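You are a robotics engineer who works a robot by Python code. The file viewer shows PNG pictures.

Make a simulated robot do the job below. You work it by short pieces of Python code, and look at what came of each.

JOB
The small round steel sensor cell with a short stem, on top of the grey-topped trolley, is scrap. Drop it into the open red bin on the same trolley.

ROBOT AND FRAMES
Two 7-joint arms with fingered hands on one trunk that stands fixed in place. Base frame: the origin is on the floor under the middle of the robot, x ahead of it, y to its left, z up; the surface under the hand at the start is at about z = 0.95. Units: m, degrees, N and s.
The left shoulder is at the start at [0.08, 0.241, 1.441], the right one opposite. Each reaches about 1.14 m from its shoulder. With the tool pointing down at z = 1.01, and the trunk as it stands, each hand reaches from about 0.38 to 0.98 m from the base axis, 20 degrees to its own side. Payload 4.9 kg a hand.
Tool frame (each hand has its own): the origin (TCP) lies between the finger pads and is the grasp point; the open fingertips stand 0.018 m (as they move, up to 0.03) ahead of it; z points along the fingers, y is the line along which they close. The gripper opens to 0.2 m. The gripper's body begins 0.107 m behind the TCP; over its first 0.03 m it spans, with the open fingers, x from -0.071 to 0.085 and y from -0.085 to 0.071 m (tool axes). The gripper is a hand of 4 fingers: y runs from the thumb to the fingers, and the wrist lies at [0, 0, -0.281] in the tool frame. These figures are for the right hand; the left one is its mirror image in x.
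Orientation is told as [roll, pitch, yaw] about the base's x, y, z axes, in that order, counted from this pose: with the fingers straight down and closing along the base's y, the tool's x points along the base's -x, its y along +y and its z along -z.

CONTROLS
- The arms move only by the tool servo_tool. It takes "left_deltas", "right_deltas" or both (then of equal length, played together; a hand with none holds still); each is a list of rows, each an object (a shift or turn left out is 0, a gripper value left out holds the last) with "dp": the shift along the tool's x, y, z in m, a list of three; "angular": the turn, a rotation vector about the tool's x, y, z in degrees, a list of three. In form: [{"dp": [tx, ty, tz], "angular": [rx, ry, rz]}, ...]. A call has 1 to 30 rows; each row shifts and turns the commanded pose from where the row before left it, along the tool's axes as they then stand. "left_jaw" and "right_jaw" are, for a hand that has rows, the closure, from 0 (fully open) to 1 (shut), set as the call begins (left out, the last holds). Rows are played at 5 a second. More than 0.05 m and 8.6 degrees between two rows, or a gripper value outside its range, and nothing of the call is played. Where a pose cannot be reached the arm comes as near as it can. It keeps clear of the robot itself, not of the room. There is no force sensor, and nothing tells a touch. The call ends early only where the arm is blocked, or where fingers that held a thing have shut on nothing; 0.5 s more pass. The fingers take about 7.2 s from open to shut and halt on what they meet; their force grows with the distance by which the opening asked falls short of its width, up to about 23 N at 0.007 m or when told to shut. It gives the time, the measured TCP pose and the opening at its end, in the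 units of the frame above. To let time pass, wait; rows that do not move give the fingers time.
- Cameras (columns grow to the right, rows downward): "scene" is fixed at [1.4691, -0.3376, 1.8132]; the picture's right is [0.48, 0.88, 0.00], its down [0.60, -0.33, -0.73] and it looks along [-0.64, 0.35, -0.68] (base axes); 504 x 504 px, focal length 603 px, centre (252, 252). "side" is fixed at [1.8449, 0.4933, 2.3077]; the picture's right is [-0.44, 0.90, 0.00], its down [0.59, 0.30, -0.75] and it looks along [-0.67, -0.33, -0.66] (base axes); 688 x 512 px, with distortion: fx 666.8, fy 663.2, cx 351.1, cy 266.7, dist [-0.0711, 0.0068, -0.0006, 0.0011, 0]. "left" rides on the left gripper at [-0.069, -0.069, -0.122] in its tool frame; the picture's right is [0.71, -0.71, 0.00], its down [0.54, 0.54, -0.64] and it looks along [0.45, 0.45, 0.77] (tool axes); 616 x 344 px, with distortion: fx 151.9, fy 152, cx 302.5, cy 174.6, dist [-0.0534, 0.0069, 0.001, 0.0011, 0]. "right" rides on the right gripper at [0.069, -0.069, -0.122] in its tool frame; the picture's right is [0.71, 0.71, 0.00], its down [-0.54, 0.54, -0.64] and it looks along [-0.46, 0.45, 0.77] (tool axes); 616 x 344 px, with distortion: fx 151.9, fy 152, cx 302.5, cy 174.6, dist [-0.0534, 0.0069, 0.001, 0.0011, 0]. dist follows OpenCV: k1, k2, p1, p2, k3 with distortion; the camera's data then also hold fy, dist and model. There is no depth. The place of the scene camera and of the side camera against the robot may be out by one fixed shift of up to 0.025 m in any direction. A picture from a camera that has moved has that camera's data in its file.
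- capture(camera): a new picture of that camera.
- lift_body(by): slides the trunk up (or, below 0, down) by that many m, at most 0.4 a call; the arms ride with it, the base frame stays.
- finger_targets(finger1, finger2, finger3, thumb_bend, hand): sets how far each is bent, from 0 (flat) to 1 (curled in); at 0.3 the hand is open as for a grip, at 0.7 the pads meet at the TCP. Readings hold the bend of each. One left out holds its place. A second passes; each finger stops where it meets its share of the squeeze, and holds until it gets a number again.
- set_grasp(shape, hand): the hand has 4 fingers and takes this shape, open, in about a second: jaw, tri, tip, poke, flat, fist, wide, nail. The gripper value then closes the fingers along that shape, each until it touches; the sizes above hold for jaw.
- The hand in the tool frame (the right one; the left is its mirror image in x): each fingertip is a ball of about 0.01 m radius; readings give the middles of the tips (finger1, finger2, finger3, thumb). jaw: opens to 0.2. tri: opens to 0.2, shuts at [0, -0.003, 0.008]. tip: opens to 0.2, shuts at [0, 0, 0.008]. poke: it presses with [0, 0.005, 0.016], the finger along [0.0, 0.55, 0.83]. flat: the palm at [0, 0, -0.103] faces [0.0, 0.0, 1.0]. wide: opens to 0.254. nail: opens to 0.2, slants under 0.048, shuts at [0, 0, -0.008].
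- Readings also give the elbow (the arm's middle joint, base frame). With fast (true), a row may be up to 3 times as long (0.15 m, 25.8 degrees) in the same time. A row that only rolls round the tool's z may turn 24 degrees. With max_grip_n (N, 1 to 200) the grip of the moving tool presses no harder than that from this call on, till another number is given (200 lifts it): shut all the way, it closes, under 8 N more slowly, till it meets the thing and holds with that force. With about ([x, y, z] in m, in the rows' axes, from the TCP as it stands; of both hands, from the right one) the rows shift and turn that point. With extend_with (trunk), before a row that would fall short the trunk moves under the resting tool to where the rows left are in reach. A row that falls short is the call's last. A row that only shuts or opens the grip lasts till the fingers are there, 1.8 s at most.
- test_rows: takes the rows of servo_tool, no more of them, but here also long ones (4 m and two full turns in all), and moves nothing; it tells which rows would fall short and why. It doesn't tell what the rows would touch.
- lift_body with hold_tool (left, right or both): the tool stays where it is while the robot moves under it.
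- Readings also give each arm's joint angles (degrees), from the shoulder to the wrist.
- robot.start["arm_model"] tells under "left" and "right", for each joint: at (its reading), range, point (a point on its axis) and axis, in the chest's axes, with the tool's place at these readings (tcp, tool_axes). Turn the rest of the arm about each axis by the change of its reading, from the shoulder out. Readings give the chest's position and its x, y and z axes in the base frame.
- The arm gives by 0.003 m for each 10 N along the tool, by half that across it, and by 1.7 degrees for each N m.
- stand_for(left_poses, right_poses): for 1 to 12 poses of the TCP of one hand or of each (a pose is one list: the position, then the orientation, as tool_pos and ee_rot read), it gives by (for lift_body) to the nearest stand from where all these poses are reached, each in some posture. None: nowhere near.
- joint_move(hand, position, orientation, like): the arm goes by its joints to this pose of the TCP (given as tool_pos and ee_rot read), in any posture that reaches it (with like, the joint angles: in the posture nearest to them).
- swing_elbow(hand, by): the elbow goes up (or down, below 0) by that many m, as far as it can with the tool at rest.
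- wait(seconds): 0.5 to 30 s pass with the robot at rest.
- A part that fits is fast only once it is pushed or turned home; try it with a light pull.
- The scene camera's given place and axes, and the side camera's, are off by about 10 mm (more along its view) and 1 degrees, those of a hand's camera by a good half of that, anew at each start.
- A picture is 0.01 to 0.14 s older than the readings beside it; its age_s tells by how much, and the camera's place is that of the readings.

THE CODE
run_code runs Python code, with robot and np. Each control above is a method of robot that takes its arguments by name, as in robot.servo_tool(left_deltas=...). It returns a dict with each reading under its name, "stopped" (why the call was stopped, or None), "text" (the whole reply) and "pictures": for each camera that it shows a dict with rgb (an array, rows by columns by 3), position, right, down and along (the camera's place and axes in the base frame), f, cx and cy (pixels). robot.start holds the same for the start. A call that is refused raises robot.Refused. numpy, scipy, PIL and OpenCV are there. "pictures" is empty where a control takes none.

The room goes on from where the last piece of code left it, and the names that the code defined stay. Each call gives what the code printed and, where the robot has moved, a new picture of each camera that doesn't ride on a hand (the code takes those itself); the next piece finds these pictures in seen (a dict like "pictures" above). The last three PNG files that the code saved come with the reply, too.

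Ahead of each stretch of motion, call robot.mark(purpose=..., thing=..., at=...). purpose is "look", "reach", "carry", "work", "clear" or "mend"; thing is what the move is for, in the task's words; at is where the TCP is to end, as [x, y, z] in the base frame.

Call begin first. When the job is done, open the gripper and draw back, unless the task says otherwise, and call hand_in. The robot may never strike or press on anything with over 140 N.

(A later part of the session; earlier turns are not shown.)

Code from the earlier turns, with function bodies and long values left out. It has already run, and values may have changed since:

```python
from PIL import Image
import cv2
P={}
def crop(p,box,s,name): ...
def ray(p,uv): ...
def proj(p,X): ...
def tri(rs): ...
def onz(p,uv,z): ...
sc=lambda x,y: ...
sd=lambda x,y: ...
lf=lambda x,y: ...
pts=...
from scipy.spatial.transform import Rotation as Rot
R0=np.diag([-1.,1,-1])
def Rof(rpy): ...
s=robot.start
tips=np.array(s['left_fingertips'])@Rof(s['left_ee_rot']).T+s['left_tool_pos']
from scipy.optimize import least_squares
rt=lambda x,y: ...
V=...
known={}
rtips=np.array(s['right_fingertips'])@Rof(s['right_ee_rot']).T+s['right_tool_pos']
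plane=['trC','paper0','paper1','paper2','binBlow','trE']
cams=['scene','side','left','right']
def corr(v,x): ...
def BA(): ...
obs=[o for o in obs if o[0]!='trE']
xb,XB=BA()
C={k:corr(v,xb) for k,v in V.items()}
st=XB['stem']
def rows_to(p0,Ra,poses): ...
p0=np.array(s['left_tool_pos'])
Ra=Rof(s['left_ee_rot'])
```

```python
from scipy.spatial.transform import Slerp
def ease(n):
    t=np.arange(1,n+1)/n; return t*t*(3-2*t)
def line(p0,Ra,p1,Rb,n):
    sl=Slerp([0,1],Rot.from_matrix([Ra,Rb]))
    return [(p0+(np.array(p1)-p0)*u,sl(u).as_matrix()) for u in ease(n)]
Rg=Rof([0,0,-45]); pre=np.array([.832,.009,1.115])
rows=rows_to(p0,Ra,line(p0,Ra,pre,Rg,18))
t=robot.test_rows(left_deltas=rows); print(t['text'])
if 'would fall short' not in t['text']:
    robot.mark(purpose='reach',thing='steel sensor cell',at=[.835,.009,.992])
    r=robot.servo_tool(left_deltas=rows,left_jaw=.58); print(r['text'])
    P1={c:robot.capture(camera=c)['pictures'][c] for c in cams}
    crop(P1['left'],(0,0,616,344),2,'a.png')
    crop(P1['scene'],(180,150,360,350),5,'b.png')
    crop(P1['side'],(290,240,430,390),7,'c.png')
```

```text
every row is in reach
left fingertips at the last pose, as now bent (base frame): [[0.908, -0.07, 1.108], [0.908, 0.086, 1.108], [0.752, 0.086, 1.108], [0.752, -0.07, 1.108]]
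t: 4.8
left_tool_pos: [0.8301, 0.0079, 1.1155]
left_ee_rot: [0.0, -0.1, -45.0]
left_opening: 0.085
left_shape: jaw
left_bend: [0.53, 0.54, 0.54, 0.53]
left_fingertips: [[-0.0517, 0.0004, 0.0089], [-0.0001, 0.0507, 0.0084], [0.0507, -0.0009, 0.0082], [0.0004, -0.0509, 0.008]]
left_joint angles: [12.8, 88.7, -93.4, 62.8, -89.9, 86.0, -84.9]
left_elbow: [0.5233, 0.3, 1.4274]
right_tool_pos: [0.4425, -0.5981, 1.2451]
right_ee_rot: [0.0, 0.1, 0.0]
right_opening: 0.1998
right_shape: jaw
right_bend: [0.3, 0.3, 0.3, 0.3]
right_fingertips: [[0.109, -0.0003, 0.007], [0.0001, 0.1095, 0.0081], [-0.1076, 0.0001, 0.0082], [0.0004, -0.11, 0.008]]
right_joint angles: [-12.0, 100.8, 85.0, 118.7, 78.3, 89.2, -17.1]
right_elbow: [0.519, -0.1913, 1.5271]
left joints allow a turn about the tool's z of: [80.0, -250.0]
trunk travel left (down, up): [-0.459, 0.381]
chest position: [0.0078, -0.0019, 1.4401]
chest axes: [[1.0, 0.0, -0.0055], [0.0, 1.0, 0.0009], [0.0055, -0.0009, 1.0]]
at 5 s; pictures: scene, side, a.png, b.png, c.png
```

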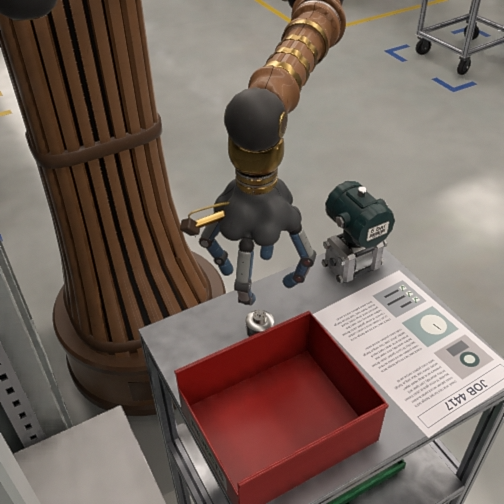

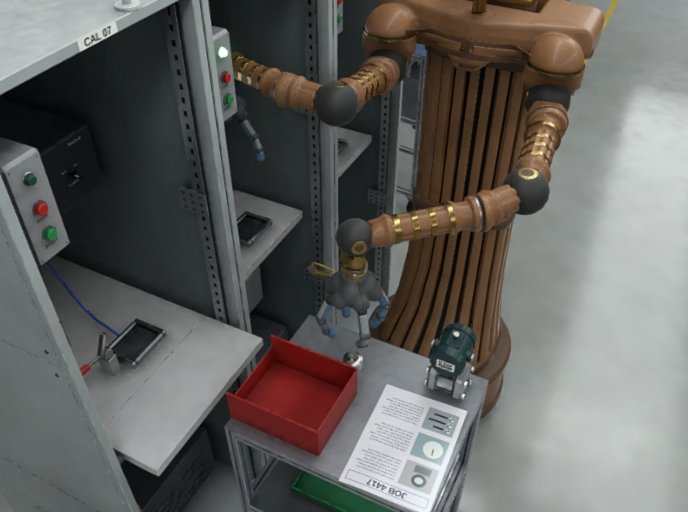

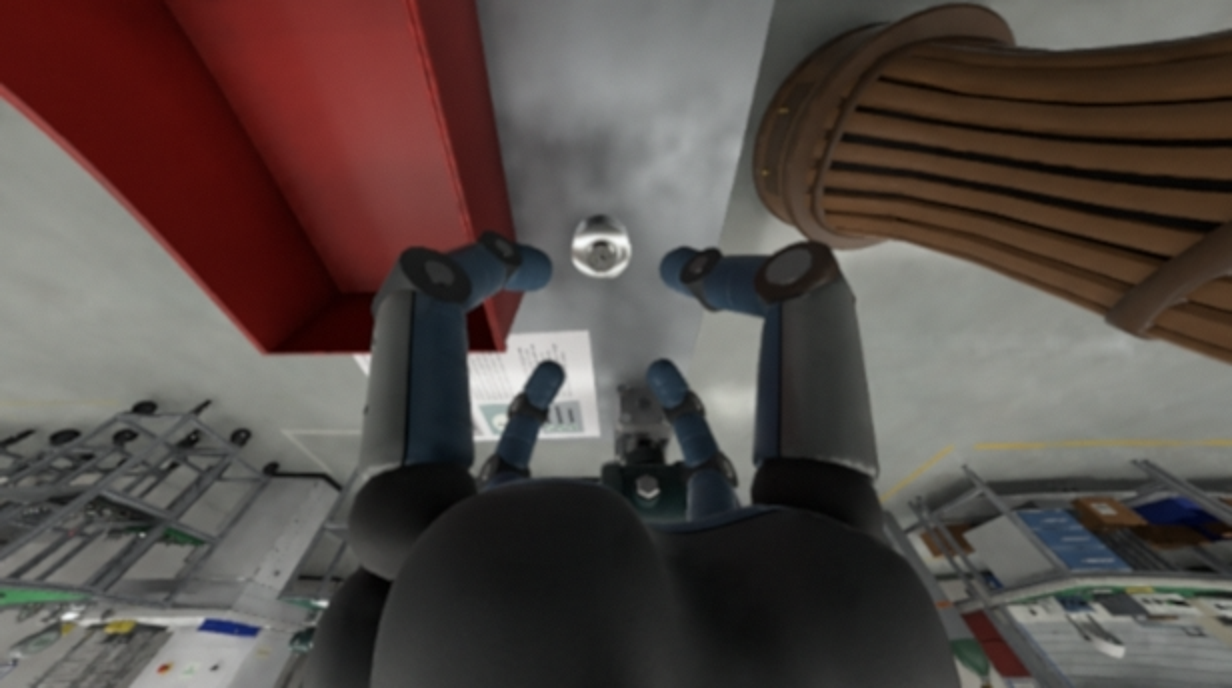

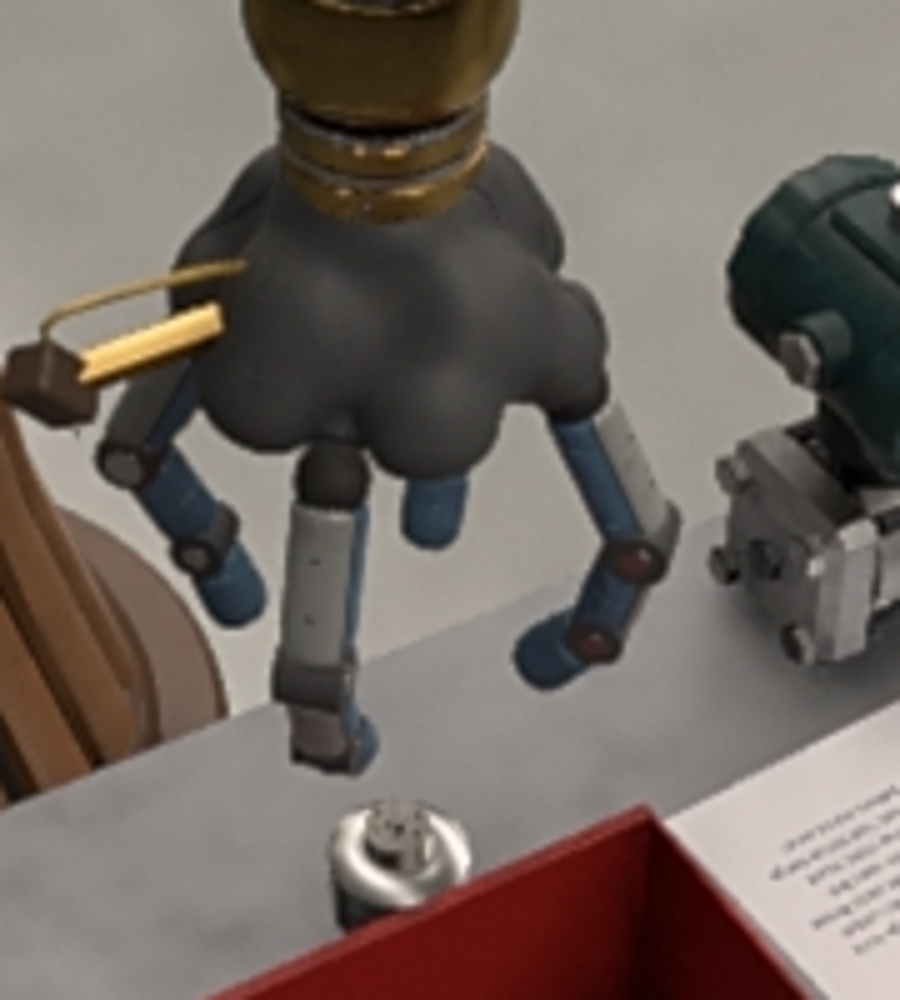

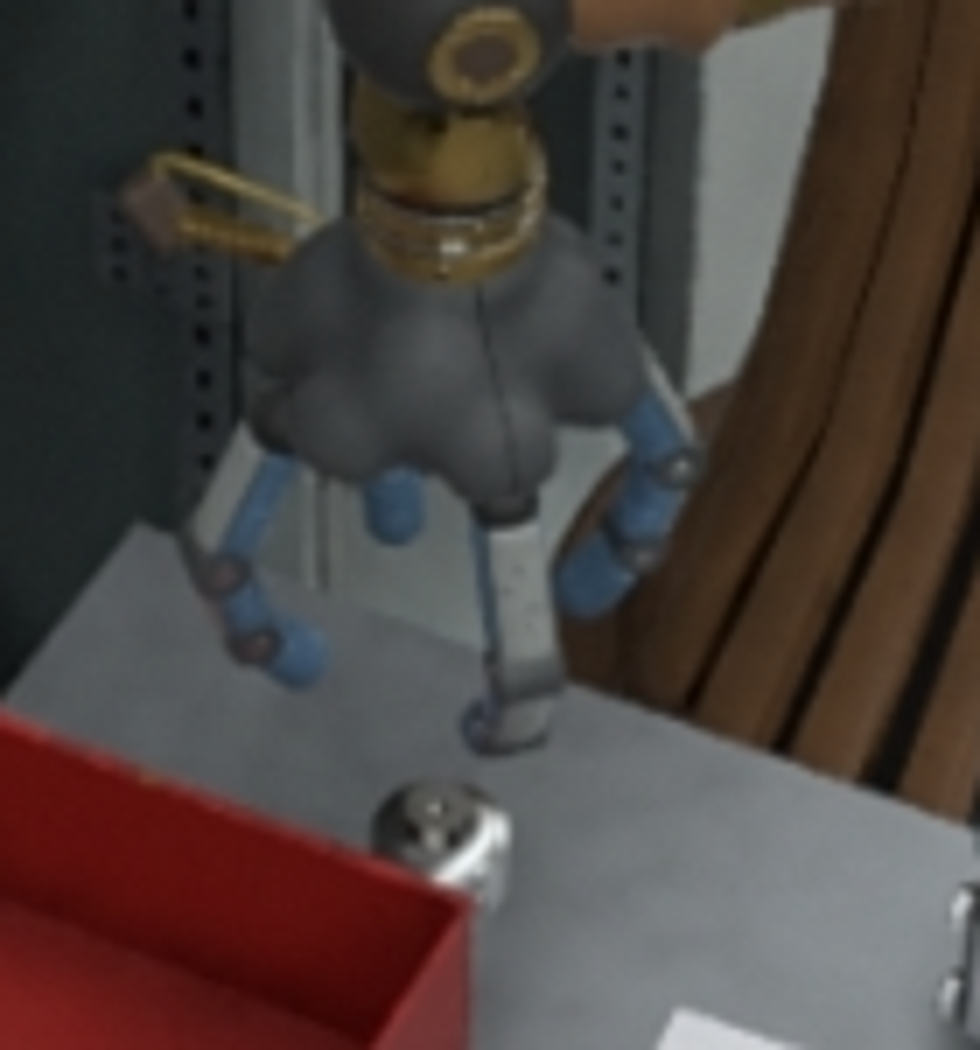

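```python
r1=r; R1=Rof(r1['left_ee_rot']); p1=np.array(r1['left_tool_pos'])
V['L1']=('left',P1['left'],R1)
t1=np.array(r1['left_fingertips'])@R1.T+p1
sc1=lambda x,y:(180+x/5-.5,150+y/5-.5)
sd1=lambda x,y:(290+x/7-.5,240+y/7-.5)
for i in range(4):
    known[f'm{i}']=t1[i]
    obs.append((f'm{i}','scene',sc1(*[(347,740),(545,658),(433,519),(235,596)][i]),.6))
    obs.append((f'm{i}','side',sd1(*[(298,659),(490,727),(583,588),(394,516)][i]),.6))
    obs.append((f'm{i}','L1',lf(*[(530,268),(549,375),(661,374),(682,269)][i]),1))
obs+=[('stem','L1',lf(602,257),.6),('binA','L1',lf(504,351),.7),('binB','L1',lf(264,353),.7),('paper0','L1',lf(588,331),.6),('paper1','L1',lf(599,436),.6),('knob','L1',lf(648,490),1.)]
xb,XB=BA()
C={k:corr(v,xb) for k,v in V.items()}
for n,l in {'f1 PIP':[('L1',lf(436,273)),('scene',sc1(278,680))],'th PIP':[('L1',lf(790,267)),('scene',sc1(122,465))],'f2 PIP':[('scene',sc1(640,563)),('side',sd1(492,668)),('L1',lf(486,469))],'f1 PIPb':[('side',sd1(222,577)),('scene',sc1(354,680))]}.items():
    X,e=tri([ray(C[v],uv) for v,uv in l]); print(n,X,e,(R1.T@(X-p1)).round(4),X-p1)
crop(P1['left'],(260,90,340,160),12,'a.png')
```

```text
cost 342.8231738108343 plane 0.9681507905477874 0.0013113487382594052
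[[-0.0285  0.0163 -0.0028 -0.0221  0.0061 -0.0059]
 [ 0.006  -0.0044 -0.0102  0.0077  0.0107 -0.0057]
 [-0.0127 -0.004  -0.0111  0.0012  0.0455 -0.0103]
 [-0.0048 -0.0014  0.0003  0.0019 -0.0001 -0.0065]]
binA [0.9093 0.0588 1.0679] [0.0009 0.0009 0.0013]
binB [1.111  0.0597 1.066 ] [0.0011 0.0012 0.0015]
binBlow [1.1096 0.0588 0.9682] [0.0013 0.0012 0.0015]
binC [ 0.9095 -0.1793  1.0676] [0.0018 0.001  0.0022]
binD [ 1.1104 -0.1787  1.0662] [0.0018 0.0013 0.003 ]
knob [0.7711 0.2537 1.1371] [0.0012 0.001  0.0014]
paper0 [0.8438 0.1167 0.9681] [0.0013 0.0013 0.0014]
paper1 [0.8356 0.323  0.9686] [0.0017 0.0014 0.0014]
paper2 [1.1436 0.1285 0.9681] [0.0013 0.0013 0.0015]
stem [0.8303 0.0087 1.0086] [0.001  0.0009 0.0017]
trC [ 0.7195 -0.1791  0.9678] [0.0018 0.0013 0.0015]
('paper1', 'scene') [ 1.7 -1.9]
('knob', 'scene') [-2.9  7.9]
('knob', 'side') [2.1 6.2]
('knob', 'L0') [3.6 1. ]
('paper0', 'side') [ 1.9 -1.1]
('paper0', 'L0') [-2.4 -1.4]
('l0', 'L0') [1.6 0.9]
('l1', 'scene') [ 0.1 -2. ]
('l1', 'side') [-1.6 -1.1]
('l2', 'scene') [-0.2 -1.7]
('l2', 'L0') [-0.8 -1.7]
('l3', 'L0') [-2.5  1.1]
('m0', 'L1') [1.6 1.2]
('m1', 'side') [-0.7 -1.6]
('m1', 'L1') [ 0.7 -2.3]
('m2', 'scene') [-1.7  1.3]
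('m2', 'side') [-2.1 -1. ]
('m2', 'L1') [-1.  -2.8]
('m3', 'scene') [2.4 0.3]
('m3', 'L1') [-3.   1.2]
('paper0', 'L1') [ 0.7 -1.9]
('paper1', 'L1') [-1.4 -5.1]
('knob', 'L1') [ 5.3 17.8]
f1 PIP [ 0.8832 -0.0583  1.1654] [0.0004, 0.0004] [-0.0844 -0.0093 -0.0498] [ 0.0531 -0.0662  0.0499]
th PIP [ 0.7739 -0.058   1.164 ] [0.0006, 0.0006] [-0.0069 -0.0863 -0.0485] [-0.0562 -0.0659  0.0485]
f2 PIP [0.8967 0.0583 1.1684] [0.001, 0.0013, 0.0005] [-0.0115  0.0827 -0.0529] [0.0666 0.0504 0.0529]
f1 PIPb [ 0.8978 -0.0409  1.1686] [0.0004, 0.0004] [-0.0825  0.0134 -0.053 ] [ 0.0677 -0.0488  0.0531]
at 5 s; pictures: a.png
```

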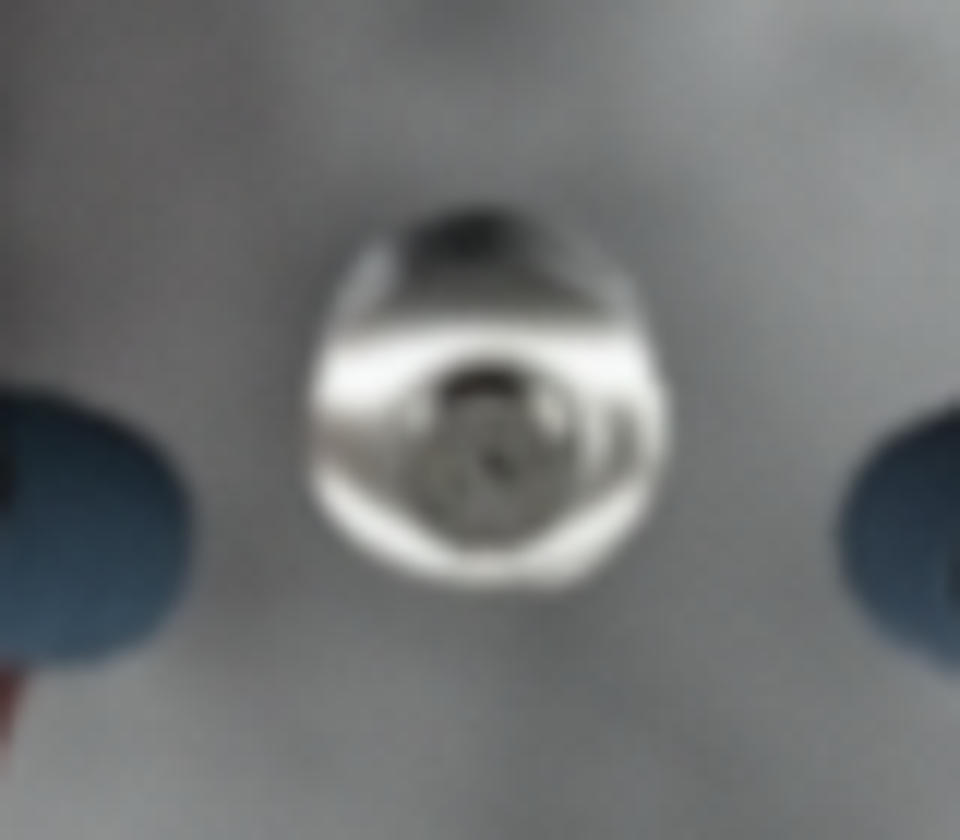

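```python
obs=[o for o in obs if o[:2]!=('knob','L1')]
xb,XB=BA()
C={k:corr(v,xb) for k,v in V.items()}
for n,l in {'f1 PIP':[('L1',lf(436,273)),('scene',sc1(278,680))],'th PIP':[('L1',lf(790,267)),('scene',sc1(122,465))],'f2 PIP':[('scene',sc1(640,563)),('side',sd1(492,668)),('L1',lf(486,469))],'f1 PIPb':[('side',sd1(222,577)),('scene',sc1(354,680))],
 'th DIP':[('L1',lf(700,263)),('scene',sc1(195,556))],
 'open th PIP':[('L0',lf(828,252)),('scene',(230+243/6-.5,202/6-.5))],'open th DIP':[('L0',lf(806,183)),('scene',(230+190/6-.5,367/6-.5))]}.items():
    X,e=tri([ray(C[v],uv) for v,uv in l]); print(n,X,e,(R1.T@(X-p1)).round(4) if 'open' not in n else (Ra.T@(X-p0)).round(4))
zt=xb[24]; st=XB['stem']
print('near bottom edge',onz(C['L1'],(260+483/12-.5,90+205/12-.5),zt))
for uv in [(418,0),(443,120),(472,225),(505,345)]: print('rim outer',onz(C['L1'],lf(*uv),XB['binA'][2]))
for uv in [(476,0),(496,120),(514,220)]: print('foot',onz(C['L1'],lf(*uv),zt))
from PIL import ImageDraw
a=np.linspace(0,2*np.pi,40)
ims=[]
for k,pic,box,S in(('L1',P1['left'],(275,100,325,150),10),('scene',P1['scene'],(235,300,285,350),10),('side',P1['side'],(328,335,378,385),10)):
    im=Image.fromarray(pic['rgb']).crop(box).resize((500,500),Image.BICUBIC); d=ImageDraw.Draw(im)
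    for rad,z,col in((.025,zt,'lime'),(.025,zt+.028,'yellow'),(.01,st[2],'cyan')):
        uv=(proj(C[k],np.c_[st[0]+rad*np.cos(a),st[1]+rad*np.sin(a),z+0*a])+.5-box[:2])*S
        d.line([tuple(u) for u in uv],fill=col)
    ims.append(np.array(im))
Image.fromarray(np.hstack(ims)).save('a.png')
```

```text
cost 32.178440526166824 plane 0.968356405314506 0.0012975035265130883
[[-0.0267  0.0108 -0.0047 -0.017   0.0086 -0.0081]
 [ 0.0005 -0.0006 -0.0076  0.0067  0.0076 -0.002 ]
 [-0.0052 -0.0016 -0.0073  0.0039  0.0133 -0.0021]
 [-0.0045 -0.0013  0.0004  0.002  -0.0016 -0.0042]]
binA [0.9088 0.0581 1.0669] [0.0009 0.0009 0.0013]
binB [1.1109 0.0592 1.0655] [0.0011 0.0012 0.0015]
binBlow [1.1098 0.0586 0.9684] [0.0013 0.0012 0.0015]
binC [ 0.9105 -0.18    1.0685] [0.0018 0.001  0.0022]
binD [ 1.1106 -0.1796  1.0658] [0.0018 0.0013 0.0029]
knob [0.779  0.25   1.1562] [0.0012 0.001  0.0015]
paper0 [0.8482 0.114  0.9683] [0.0013 0.0012 0.0014]
paper1 [0.8369 0.3216 0.9683] [0.0016 0.0014 0.0014]
paper2 [1.1439 0.1284 0.9684] [0.0013 0.0013 0.0015]
stem [0.8321 0.0073 1.0104] [0.001  0.0009 0.0017]
trC [ 0.7203 -0.1793  0.9683] [0.0018 0.0013 0.0015]
('binB', 'side') [-0.9  1.7]
('l3', 'scene') [ 1.9 -0.3]
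('m2', 'scene') [-1.7  1.8]
('m3', 'scene') [2.6 0.6]
f1 PIP [ 0.8805 -0.0563  1.1629] [0.002, 0.002] [-0.0811 -0.0098 -0.0473]
th PIP [ 0.7849 -0.062   1.1757] [0.0004, 0.0004] [-0.0176 -0.0814 -0.0602]
f2 PIP [0.8944 0.0578 1.1659] [0.0022, 0.002, 0.0015] [-0.0103  0.0808 -0.0504]
f1 PIPb [ 0.8981 -0.0416  1.169 ] [0.0002, 0.0002] [-0.0832  0.0131 -0.0534]
th DIP [ 0.7935 -0.0436  1.134 ] [0.0001, 0.0001] [-0.0106 -0.0623 -0.0185]
open th PIP [0.6827 0.1184 1.4326] [0.0018, 0.0018] [-0.0106 -0.0921 -0.0567]
open th DIP [0.6803 0.104  1.3924] [0.0013, 0.0013] [-0.0083 -0.1065 -0.0165]
near bottom edge [ 0.8332 -0.0143  0.9684]
rim outer [ 0.906  -0.1287  1.0669]
rim outer [ 0.908  -0.0878  1.0669]
rim outer [ 0.9069 -0.0374  1.0669]
rim outer [0.9061 0.0522 1.0669]
foot [ 0.9104 -0.147   0.9684]
foot [ 0.9104 -0.0834  0.9684]
foot [ 0.9098 -0.01    0.9684]
at 5 s; pictures: a.png
```

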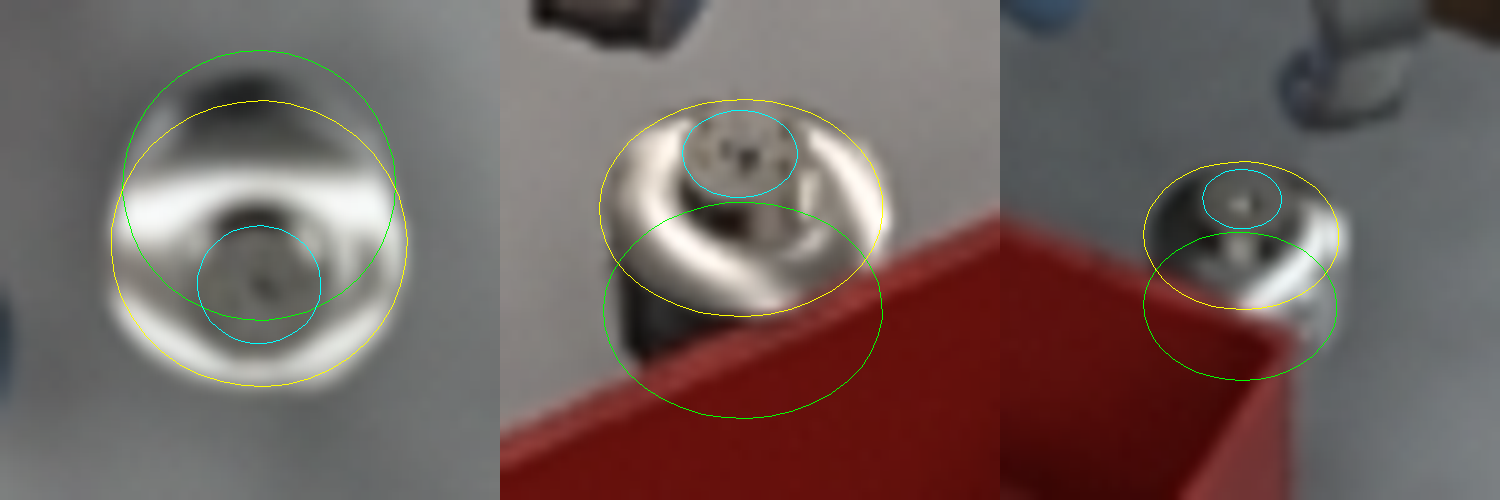

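```python
tilt=lambda th: Rot.from_euler('y',-th,degrees=True).as_matrix()@Rg
R2=tilt(7); g=np.array([.8318,.008,zt+.0175])-R2[:,2]*.008
n=10; sl=Slerp([0,1],Rot.from_matrix([R1,R2]))
poses=[(p1+(g-p1)*u+np.array([-.003*np.sin(np.pi*u),0,0]),sl(min(1,u*1.6)).as_matrix()) for u in ease(n)]
rows=rows_to(p1,R1,poses)
t=robot.test_rows(left_deltas=rows); print(g,t['text'])
if 'would fall short' not in t['text']:
    robot.mark(purpose='reach',thing='steel sensor cell',at=g.tolist())
    r=robot.servo_tool(left_deltas=rows,left_jaw=.64); print(r['text'])
    P2={c:robot.capture(camera=c)['pictures'][c] for c in cams}
    crop(P2['left'],(150,60,450,280),4,'a.png')
    crop(P2['scene'],(180,200,360,380),5,'b.png')
    crop(P2['right'],(290,215,370,275),12,'c.png')
```

```text
[0.83082505 0.008      0.99379677] every row is in reach
left fingertips at the last pose, as now bent (base frame): [[0.868, -0.029, 0.991], [0.867, 0.044, 0.991], [0.796, 0.044, 0.982], [0.796, -0.028, 0.982]]
t: 7.1
left_tool_pos: [0.8303, 0.0089, 0.9953]
left_ee_rot: [4.8, -4.9, -45.2]
left_opening: 0.0724
left_shape: jaw
left_bend: [0.56, 0.56, 0.56, 0.56]
left_fingertips: [[-0.0447, -0.0001, 0.0082], [-0.0001, 0.0466, 0.0078], [0.046, 0.0002, 0.0077], [0.0002, -0.0454, 0.0083]]
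left_joint angles: [14.3, 81.7, -99.9, 66.9, -99.9, 73.4, -79.7]
left_elbow: [0.5142, 0.3115, 1.3678]
right_tool_pos: [0.4425, -0.598, 1.2451]
right_ee_rot: [0.0, 0.1, 0.0]
right_opening: 0.1998
right_shape: jaw
right_bend: [0.3, 0.3, 0.3, 0.3]
right_fingertips: [[0.109, -0.0003, 0.007], [0.0001, 0.1095, 0.0081], [-0.1076, 0.0001, 0.0082], [0.0004, -0.11, 0.008]]
right_joint angles: [-12.0, 100.8, 85.0, 118.7, 78.3, 89.1, -17.1]
right_elbow: [0.519, -0.1913, 1.5271]
left joints allow a turn about the tool's z of: [90.0, -260.0]
trunk travel left (down, up): [-0.459, 0.381]
chest position: [0.0077, -0.0019, 1.4401]
chest axes: [[1.0, 0.0, -0.0055], [0.0, 1.0, 0.0009], [0.0055, -0.0009, 1.0]]
at 7 s; pictures: scene, side, a.png, b.png, c.png
```

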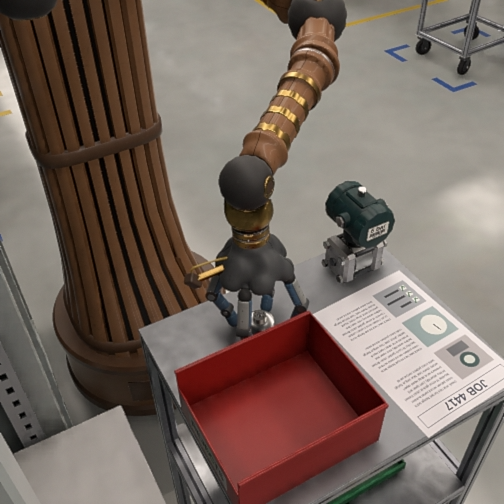

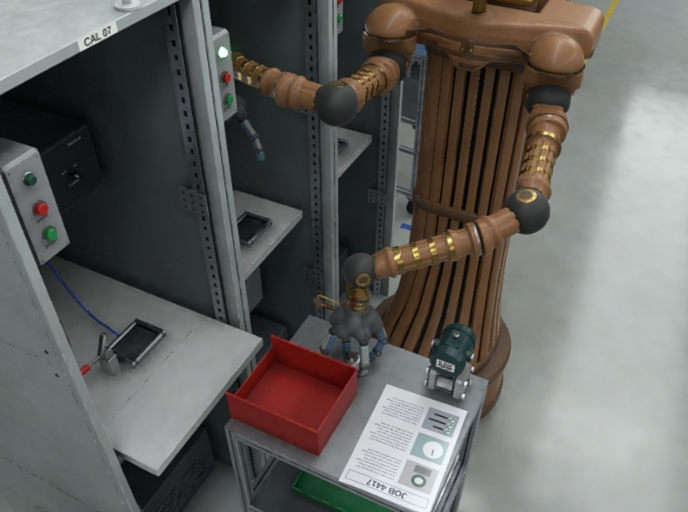

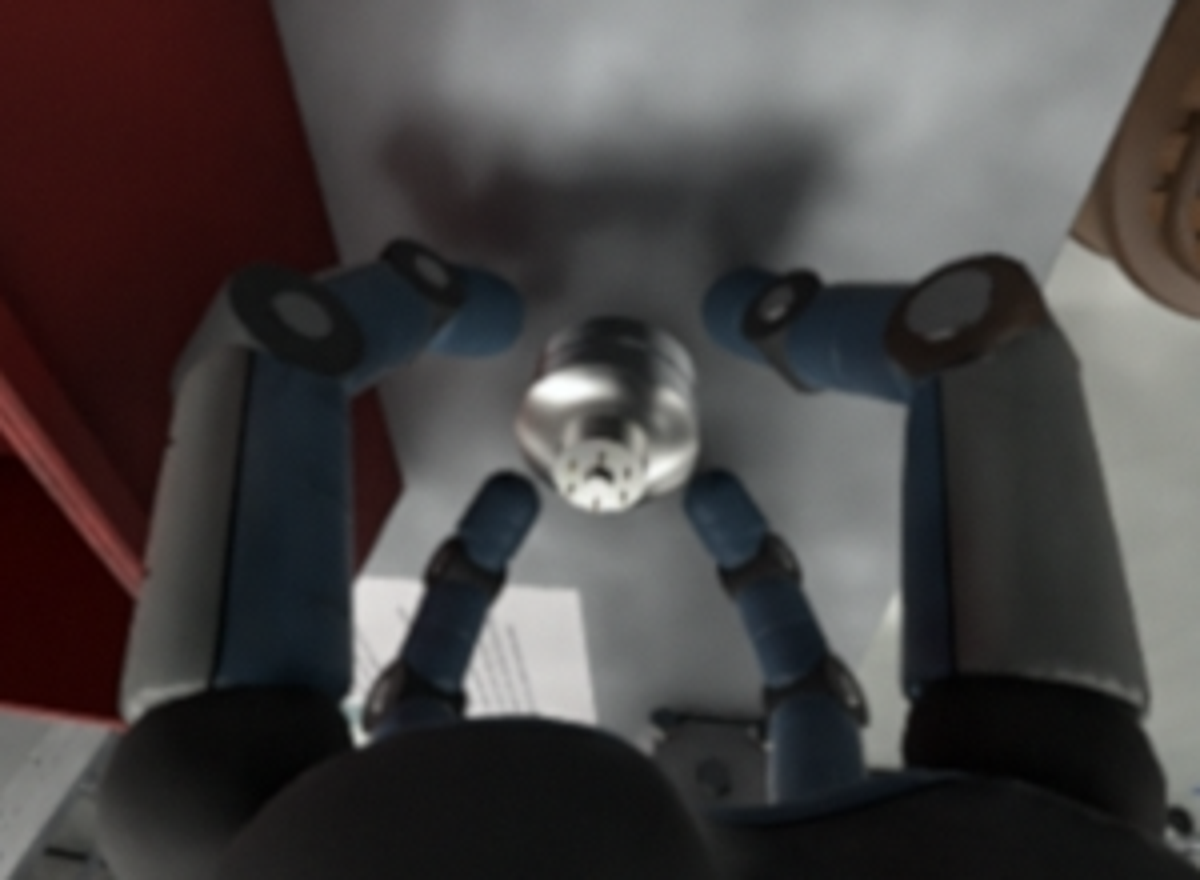

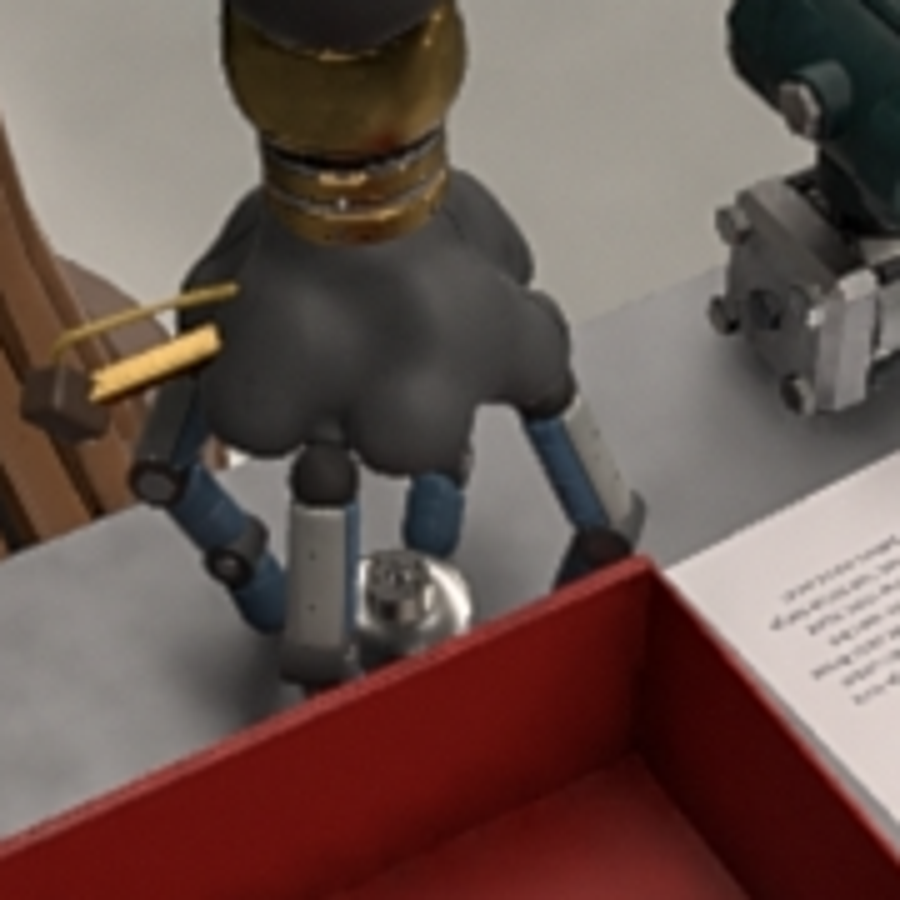

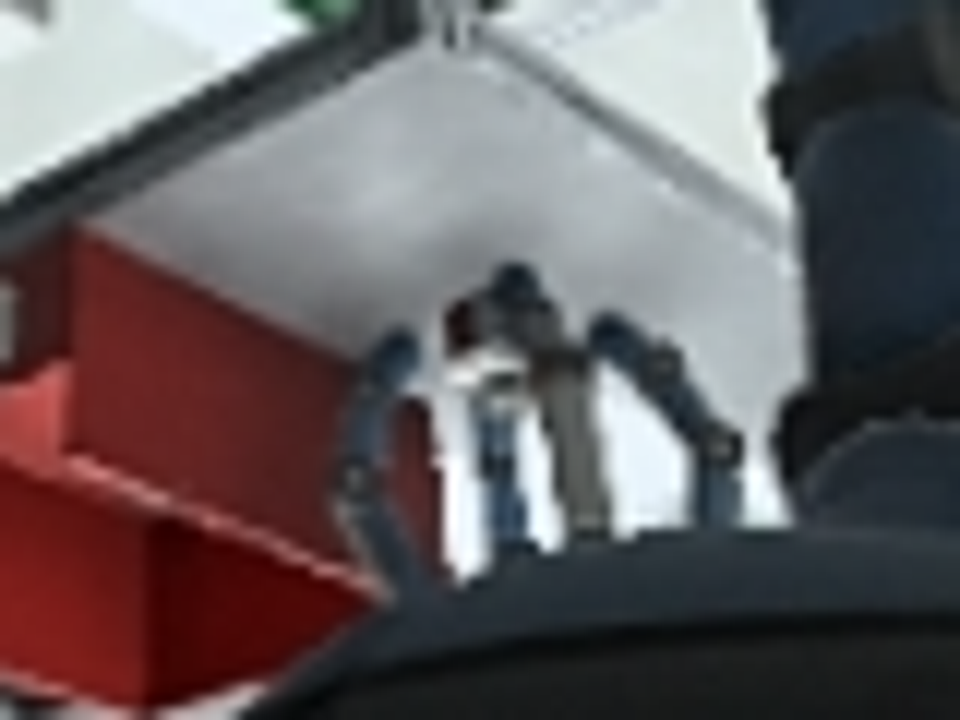

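```python
r2=r; R2m=Rof(r['left_ee_rot'])
V['L2']=('left',P2['left'],R2m); C['L2']=corr(V['L2'],xb)
l2=lambda x,y:(150+x/4-.5,60+y/4-.5)
print('stem',tri([ray(C['L2'],l2(600,476)),ray(C['L1'],lf(602,257)),ray(C['side'],pts['stem'][1])]))
print('foot',tri([ray(C['L2'],l2(612,316)),ray(C['L1'],(260+483/12-.5,90+205/12-.5))]))
robot.mark(purpose='reach',thing='steel sensor cell',at=g.tolist())
r=robot.servo_tool(left_deltas=[{'dp':[0,0,0]}],left_jaw=1.0); print(r['text'])
P3={c:robot.capture(camera=c)['pictures'][c] for c in cams}
crop(P3['left'],(150,60,450,280),4,'a.png')
```

```text
stem (array([0.8319, 0.0078, 1.0102]), [0.0018, 0.0005, 0.0014])
foot (array([ 0.8327, -0.0148,  0.9708]), [0.0005, 0.0005])
t: 9.5
left_tool_pos: [0.8303, 0.0087, 0.9948]
left_ee_rot: [4.7, -4.9, -45.2]
left_opening: 0.0459
left_shape: jaw
left_bend: [0.62, 0.61, 0.62, 0.61]
left_fingertips: [[-0.0316, 0.0016, 0.0073], [-0.0001, 0.0334, 0.0065], [0.0303, 0.0, 0.0064], [-0.0002, -0.03, 0.0075]]
left_joint angles: [14.3, 81.6, -99.8, 66.8, -99.8, 73.4, -79.7]
left_elbow: [0.5196, 0.3116, 1.3669]
right_tool_pos: [0.4427, -0.5981, 1.245]
right_ee_rot: [0.0, 0.1, 0.0]
right_opening: 0.1998
right_shape: jaw
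right_bend: [0.3, 0.3, 0.3, 0.3]
right_fingertips: [[0.109, -0.0003, 0.007], [0.0001, 0.1095, 0.0081], [-0.1076, 0.0001, 0.0082], [0.0004, -0.11, 0.008]]
right_joint angles: [-12.0, 100.8, 85.0, 118.7, 78.3, 89.1, -17.1]
right_elbow: [0.519, -0.1913, 1.5271]
left joints allow a turn about the tool's z of: [90.0, -260.0]
trunk travel left (down, up): [-0.459, 0.381]
chest position: [0.008, -0.002, 1.4401]
chest axes: [[1.0, 0.0, -0.0057], [0.0, 1.0, 0.001], [0.0057, -0.001, 1.0]]
at 10 s; pictures: scene, side, a.png
```

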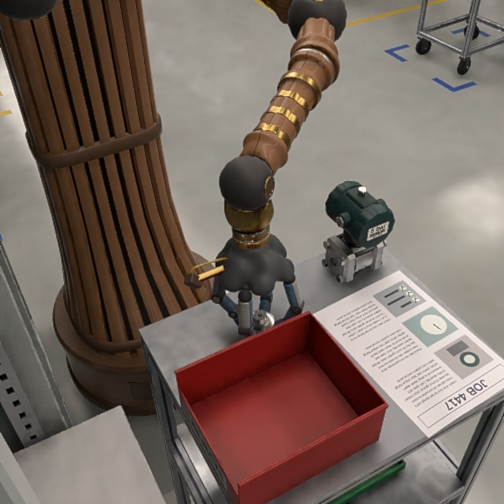

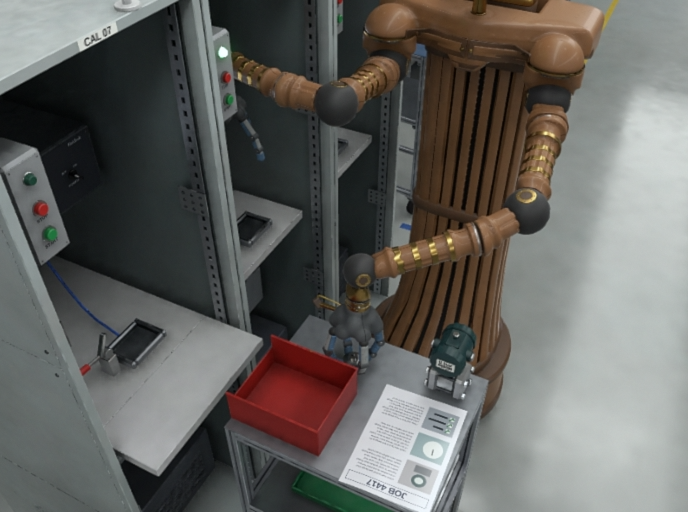

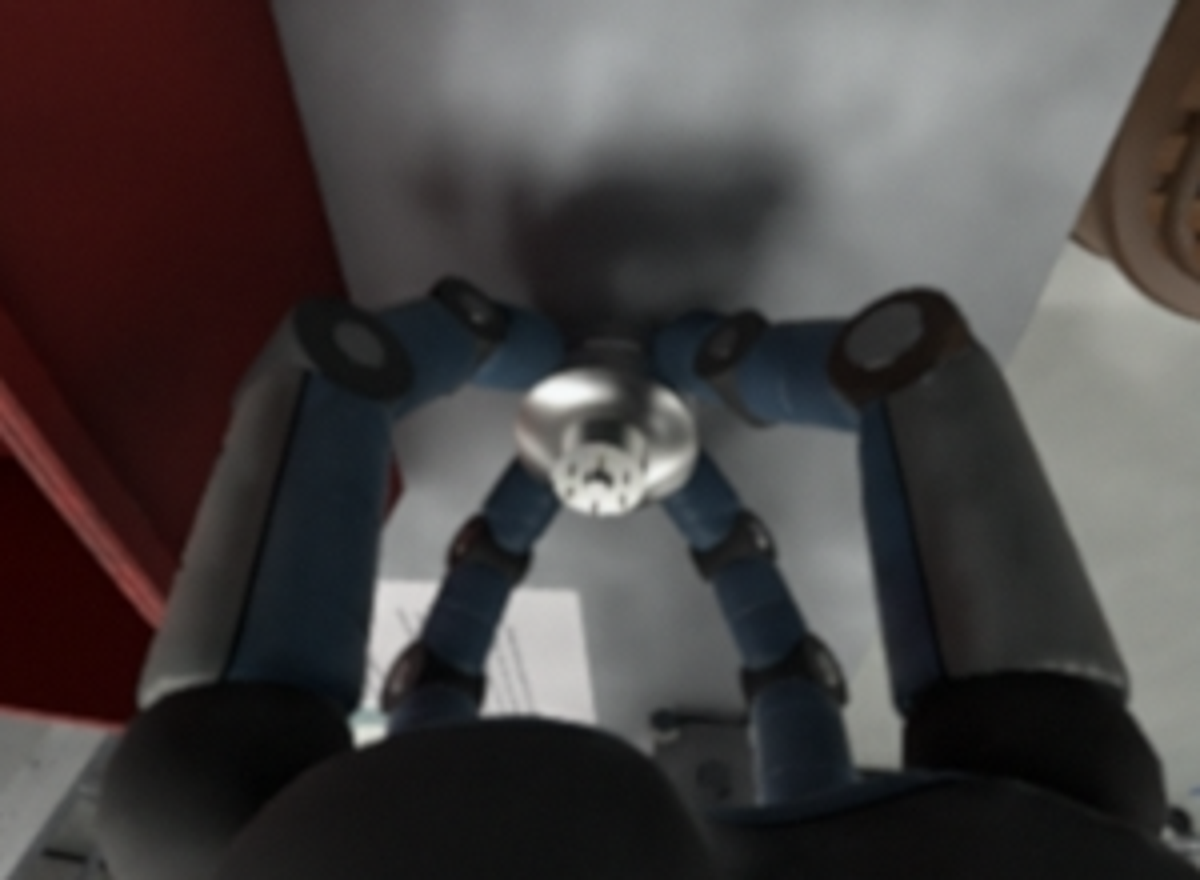

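```python
r3=r; p3=np.array(r['left_tool_pos']); R3=Rof(r['left_ee_rot'])
H=[]
for d in ((1,0),(0,1),(-1,0),(0,-1)):
    ch=np.array([(.055,-.11,.015),(.08,-.052,.015),(.06,-.014,.013),(.045,.008,.01)])
    for a_,b_ in zip(ch[:-1],ch[1:]):
        for u in np.linspace(0,1,6):
            q=a_+(b_-a_)*u; H.append([d[0]*q[0],d[1]*q[0],q[1],q[2]])
for z in(-.107,-.137,-.165):
    for an in np.linspace(0,6.28,24): H.append([.085*np.cos(an),.085*np.sin(an),z,0])
H+=[[-.069,-.069,-.122,.022],[0,0,.01,.03]]; H=np.array(H)
W=[((.906,-.181,.96),(.914,.061,1.069)),((1.106,-.181,.96),(1.114,.061,1.069)),((.906,.054,.96),(1.114,.061,1.069)),((.906,-.181,.96),(1.114,-.174,1.069))]
def clr(p,R):
    X=H[:,:3]@R.T+p
    return min((np.linalg.norm(np.maximum(0,np.maximum(np.array(lo)-X,X-np.array(hi))),axis=1)-H[:,3]).min() for lo,hi in W)
reach=lambda p,R: np.linalg.norm(p-.281*R[:,2]-[.08,.241,1.441])
best=[]
for th in range(15,45,3):
  for az in (0,-15,-30):
    R=Rot.from_rotvec(-th*np.array([-np.sin(np.radians(az)),np.cos(np.radians(az)),0]),degrees=True).as_matrix()@Rg
    for x in np.arange(.97,1.06,.01):
        for y in (-.03,-.04,-.05):
            for z in np.arange(1.0,1.1,.005):
                p=np.array([x,y,z])
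                if reach(p,R)<.85 and clr(p,R)>.015: best.append((round(z,3),th,az,round(x,3),y,round(clr(p,R),3),round(reach(p,R),3)));break
for b in sorted(best)[:20]: print([float(v) for v in b])
```

```text
[1.05, 33.0, -30.0, 1.02, -0.05, 0.016, 0.85]
[1.05, 36.0, -30.0, 1.03, -0.05, 0.018, 0.849]
[1.05, 36.0, -15.0, 1.03, -0.05, 0.018, 0.845]
[1.05, 36.0, -15.0, 1.03, -0.04, 0.018, 0.842]
[1.05, 36.0, 0.0, 1.03, -0.04, 0.019, 0.85]
[1.055, 36.0, -30.0, 1.02, -0.05, 0.015, 0.839]
[1.055, 39.0, -30.0, 1.03, -0.05, 0.016, 0.839]
[1.055, 39.0, -30.0, 1.04, -0.05, 0.018, 0.849]
[1.055, 39.0, -15.0, 1.03, -0.05, 0.017, 0.834]
[1.055, 39.0, -15.0, 1.03, -0.04, 0.017, 0.831]
[1.055, 39.0, -15.0, 1.04, -0.05, 0.016, 0.843]
[1.055, 39.0, -15.0, 1.04, -0.04, 0.016, 0.84]
[1.055, 39.0, 0.0, 1.03, -0.05, 0.018, 0.843]
[1.055, 39.0, 0.0, 1.03, -0.04, 0.018, 0.84]
[1.055, 39.0, 0.0, 1.04, -0.04, 0.016, 0.849]
[1.06, 33.0, -15.0, 1.02, -0.05, 0.016, 0.844]
[1.06, 33.0, -15.0, 1.02, -0.04, 0.016, 0.841]
[1.06, 33.0, 0.0, 1.02, -0.04, 0.015, 0.848]
[1.06, 36.0, -15.0, 1.04, -0.04, 0.018, 0.849]
[1.06, 42.0, -30.0, 1.04, -0.05, 0.016, 0.839]
at 10 s; pictures: none, as the robot has not moved
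```

```python
from scipy.interpolate import PchipInterpolator
az=np.radians(-15); R4=Rot.from_rotvec(-35*np.array([-np.sin(az),np.cos(az),0]),degrees=True).as_matrix()@Rg
p4=np.array([1.027,-.045,1.054])
wp=np.array([[*p3,0],[.828,.008,1.05,.05],[.838,.005,1.115,.22],[.89,-.009,1.148,.55],[.95,-.025,1.135,.85],[.995,-.037,1.10,1],[*p4,1]])
sL=np.r_[0,np.cumsum(np.linalg.norm(np.diff(wp[:,:3],axis=0),axis=1))]; f=PchipInterpolator(sL/sL[-1],wp)
sl=Slerp([0,1],Rot.from_matrix([R3,R4]))
poses=[(f(u)[:3],sl(np.clip(f(u)[3],0,1)).as_matrix()) for u in ease(22)]
cl=[clr(*q) for q in poses]
print(np.round(cl,3),np.round([reach(*q) for q in poses],3))
rows=rows_to(p3,R3,poses)
t=robot.test_rows(left_deltas=rows); print(t['text'])
if 'would fall short' not in t['text'] and min(cl)>.008:
    robot.mark(purpose='carry',thing='steel sensor cell into the red bin',at=p4.tolist())
    r=robot.servo_tool(left_deltas=rows); print(r['text'])
    P4={c:robot.capture(camera=c)['pictures'][c] for c in cams}
    crop(P4['left'],(0,0,616,344),2,'a.png')
```

```text
[0.011 0.012 0.013 0.017 0.022 0.027 0.034 0.041 0.045 0.043 0.041 0.038
 0.036 0.031 0.026 0.021 0.016 0.013 0.016 0.018 0.019 0.02 ] [0.771 0.769 0.765 0.761 0.756 0.75  0.743 0.737 0.732 0.735 0.742 0.75
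 0.76  0.772 0.784 0.796 0.81  0.821 0.831 0.837 0.841 0.843]
every row is in reach
left fingertips at the last pose, as now bent (base frame): [[1.049, -0.068, 1.065], [1.052, -0.023, 1.058], [1.014, -0.026, 1.033], [1.013, -0.069, 1.04]]
t: 12.3
left_tool_pos: [0.9143, -0.0165, 1.146]
left_ee_rot: [14.3, -21.4, -47.8]
left_opening: 0.0301
left_shape: jaw
left_bend: [0.69, 0.68, 0.68, 0.64]
left_fingertips: [[-0.0168, -0.0006, 0.0046], [0.0005, 0.0189, 0.0047], [0.0182, -0.0003, 0.0043], [0.0002, -0.02, 0.0061]]
left_joint angles: [16.5, 89.8, -94.8, 72.2, -107.4, 66.8, -74.9]
left_elbow: [0.5211, 0.3283, 1.4353]
right_tool_pos: [0.4435, -0.5984, 1.2462]
right_ee_rot: [0.0, 0.1, 0.0]
right_opening: 0.1998
right_shape: jaw
right_bend: [0.3, 0.3, 0.3, 0.3]
right_fingertips: [[0.109, -0.0003, 0.007], [0.0001, 0.1095, 0.0081], [-0.1076, 0.0001, 0.0082], [0.0004, -0.11, 0.008]]
right_joint angles: [-12.0, 100.8, 85.1, 118.7, 78.4, 89.1, -17.1]
right_elbow: [0.519, -0.1913, 1.5271]
left joints allow a turn about the tool's z of: [90.0, -270.0]
trunk travel left (down, up): [-0.459, 0.381]
chest position: [0.0091, -0.0014, 1.4402]
chest axes: [[1.0, 0.0, -0.0061], [0.0, 1.0, 0.0011], [0.0061, -0.0011, 1.0]]
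stopped in row 13 (left hand): the held thing left the tool; the commanded pose is now the measured one
at 13 s; pictures: scene, side, a.png
```

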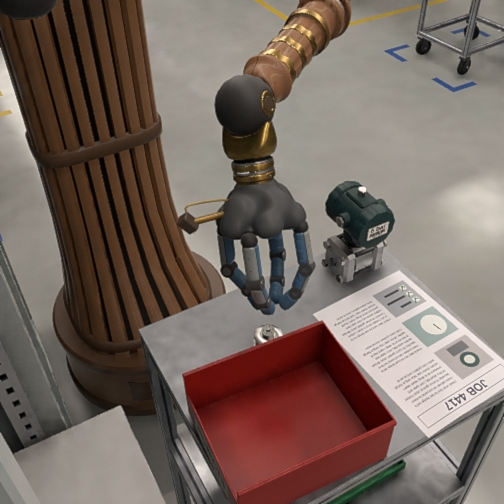

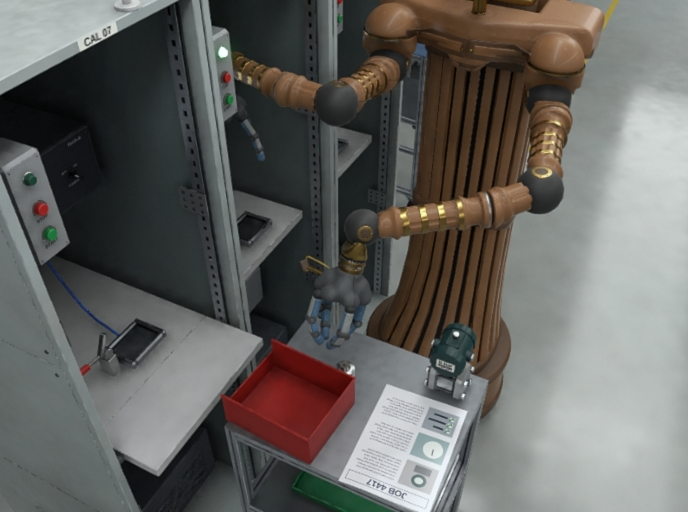

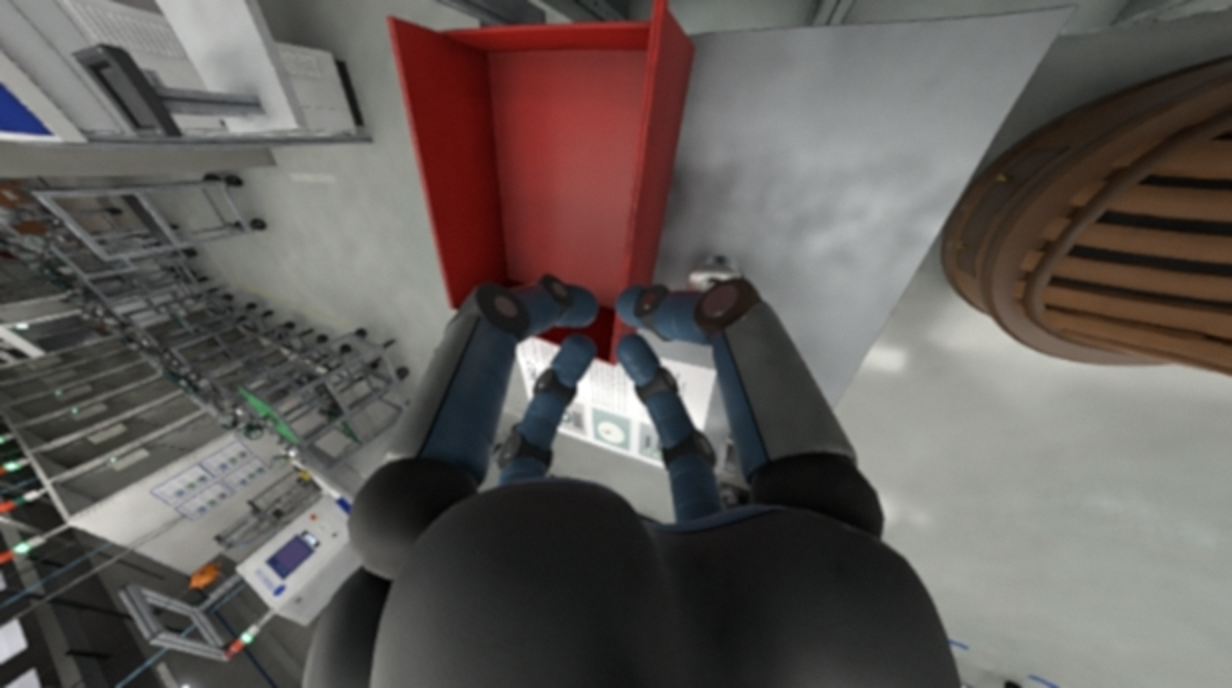

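```python
P4={}
for c in cams:
    r4=robot.capture(camera=c); P4[c]=r4['pictures'][c]
print(r4['text'])
def big(p,box,S): return np.array(Image.fromarray(p['rgb']).crop(box).resize(((box[2]-box[0])*S,(box[3]-box[1])*S),Image.BICUBIC))
Image.fromarray(np.vstack([np.hstack([big(P4['scene'],(240,305,300,365),10),big(P4['side'],(315,340,375,400),10)]),np.hstack([big(P4['left'],(330,110,390,170),10),big(P4['right'],(295,215,355,275),10)])])).save('a.png')
crop(P4['scene'],(120,160,504,504),3,'b.png')
crop(P4['side'],(210,300,510,512),4,'c.png')
```

```text
taken
at 13 s; pictures: a.png, b.png, c.png
```

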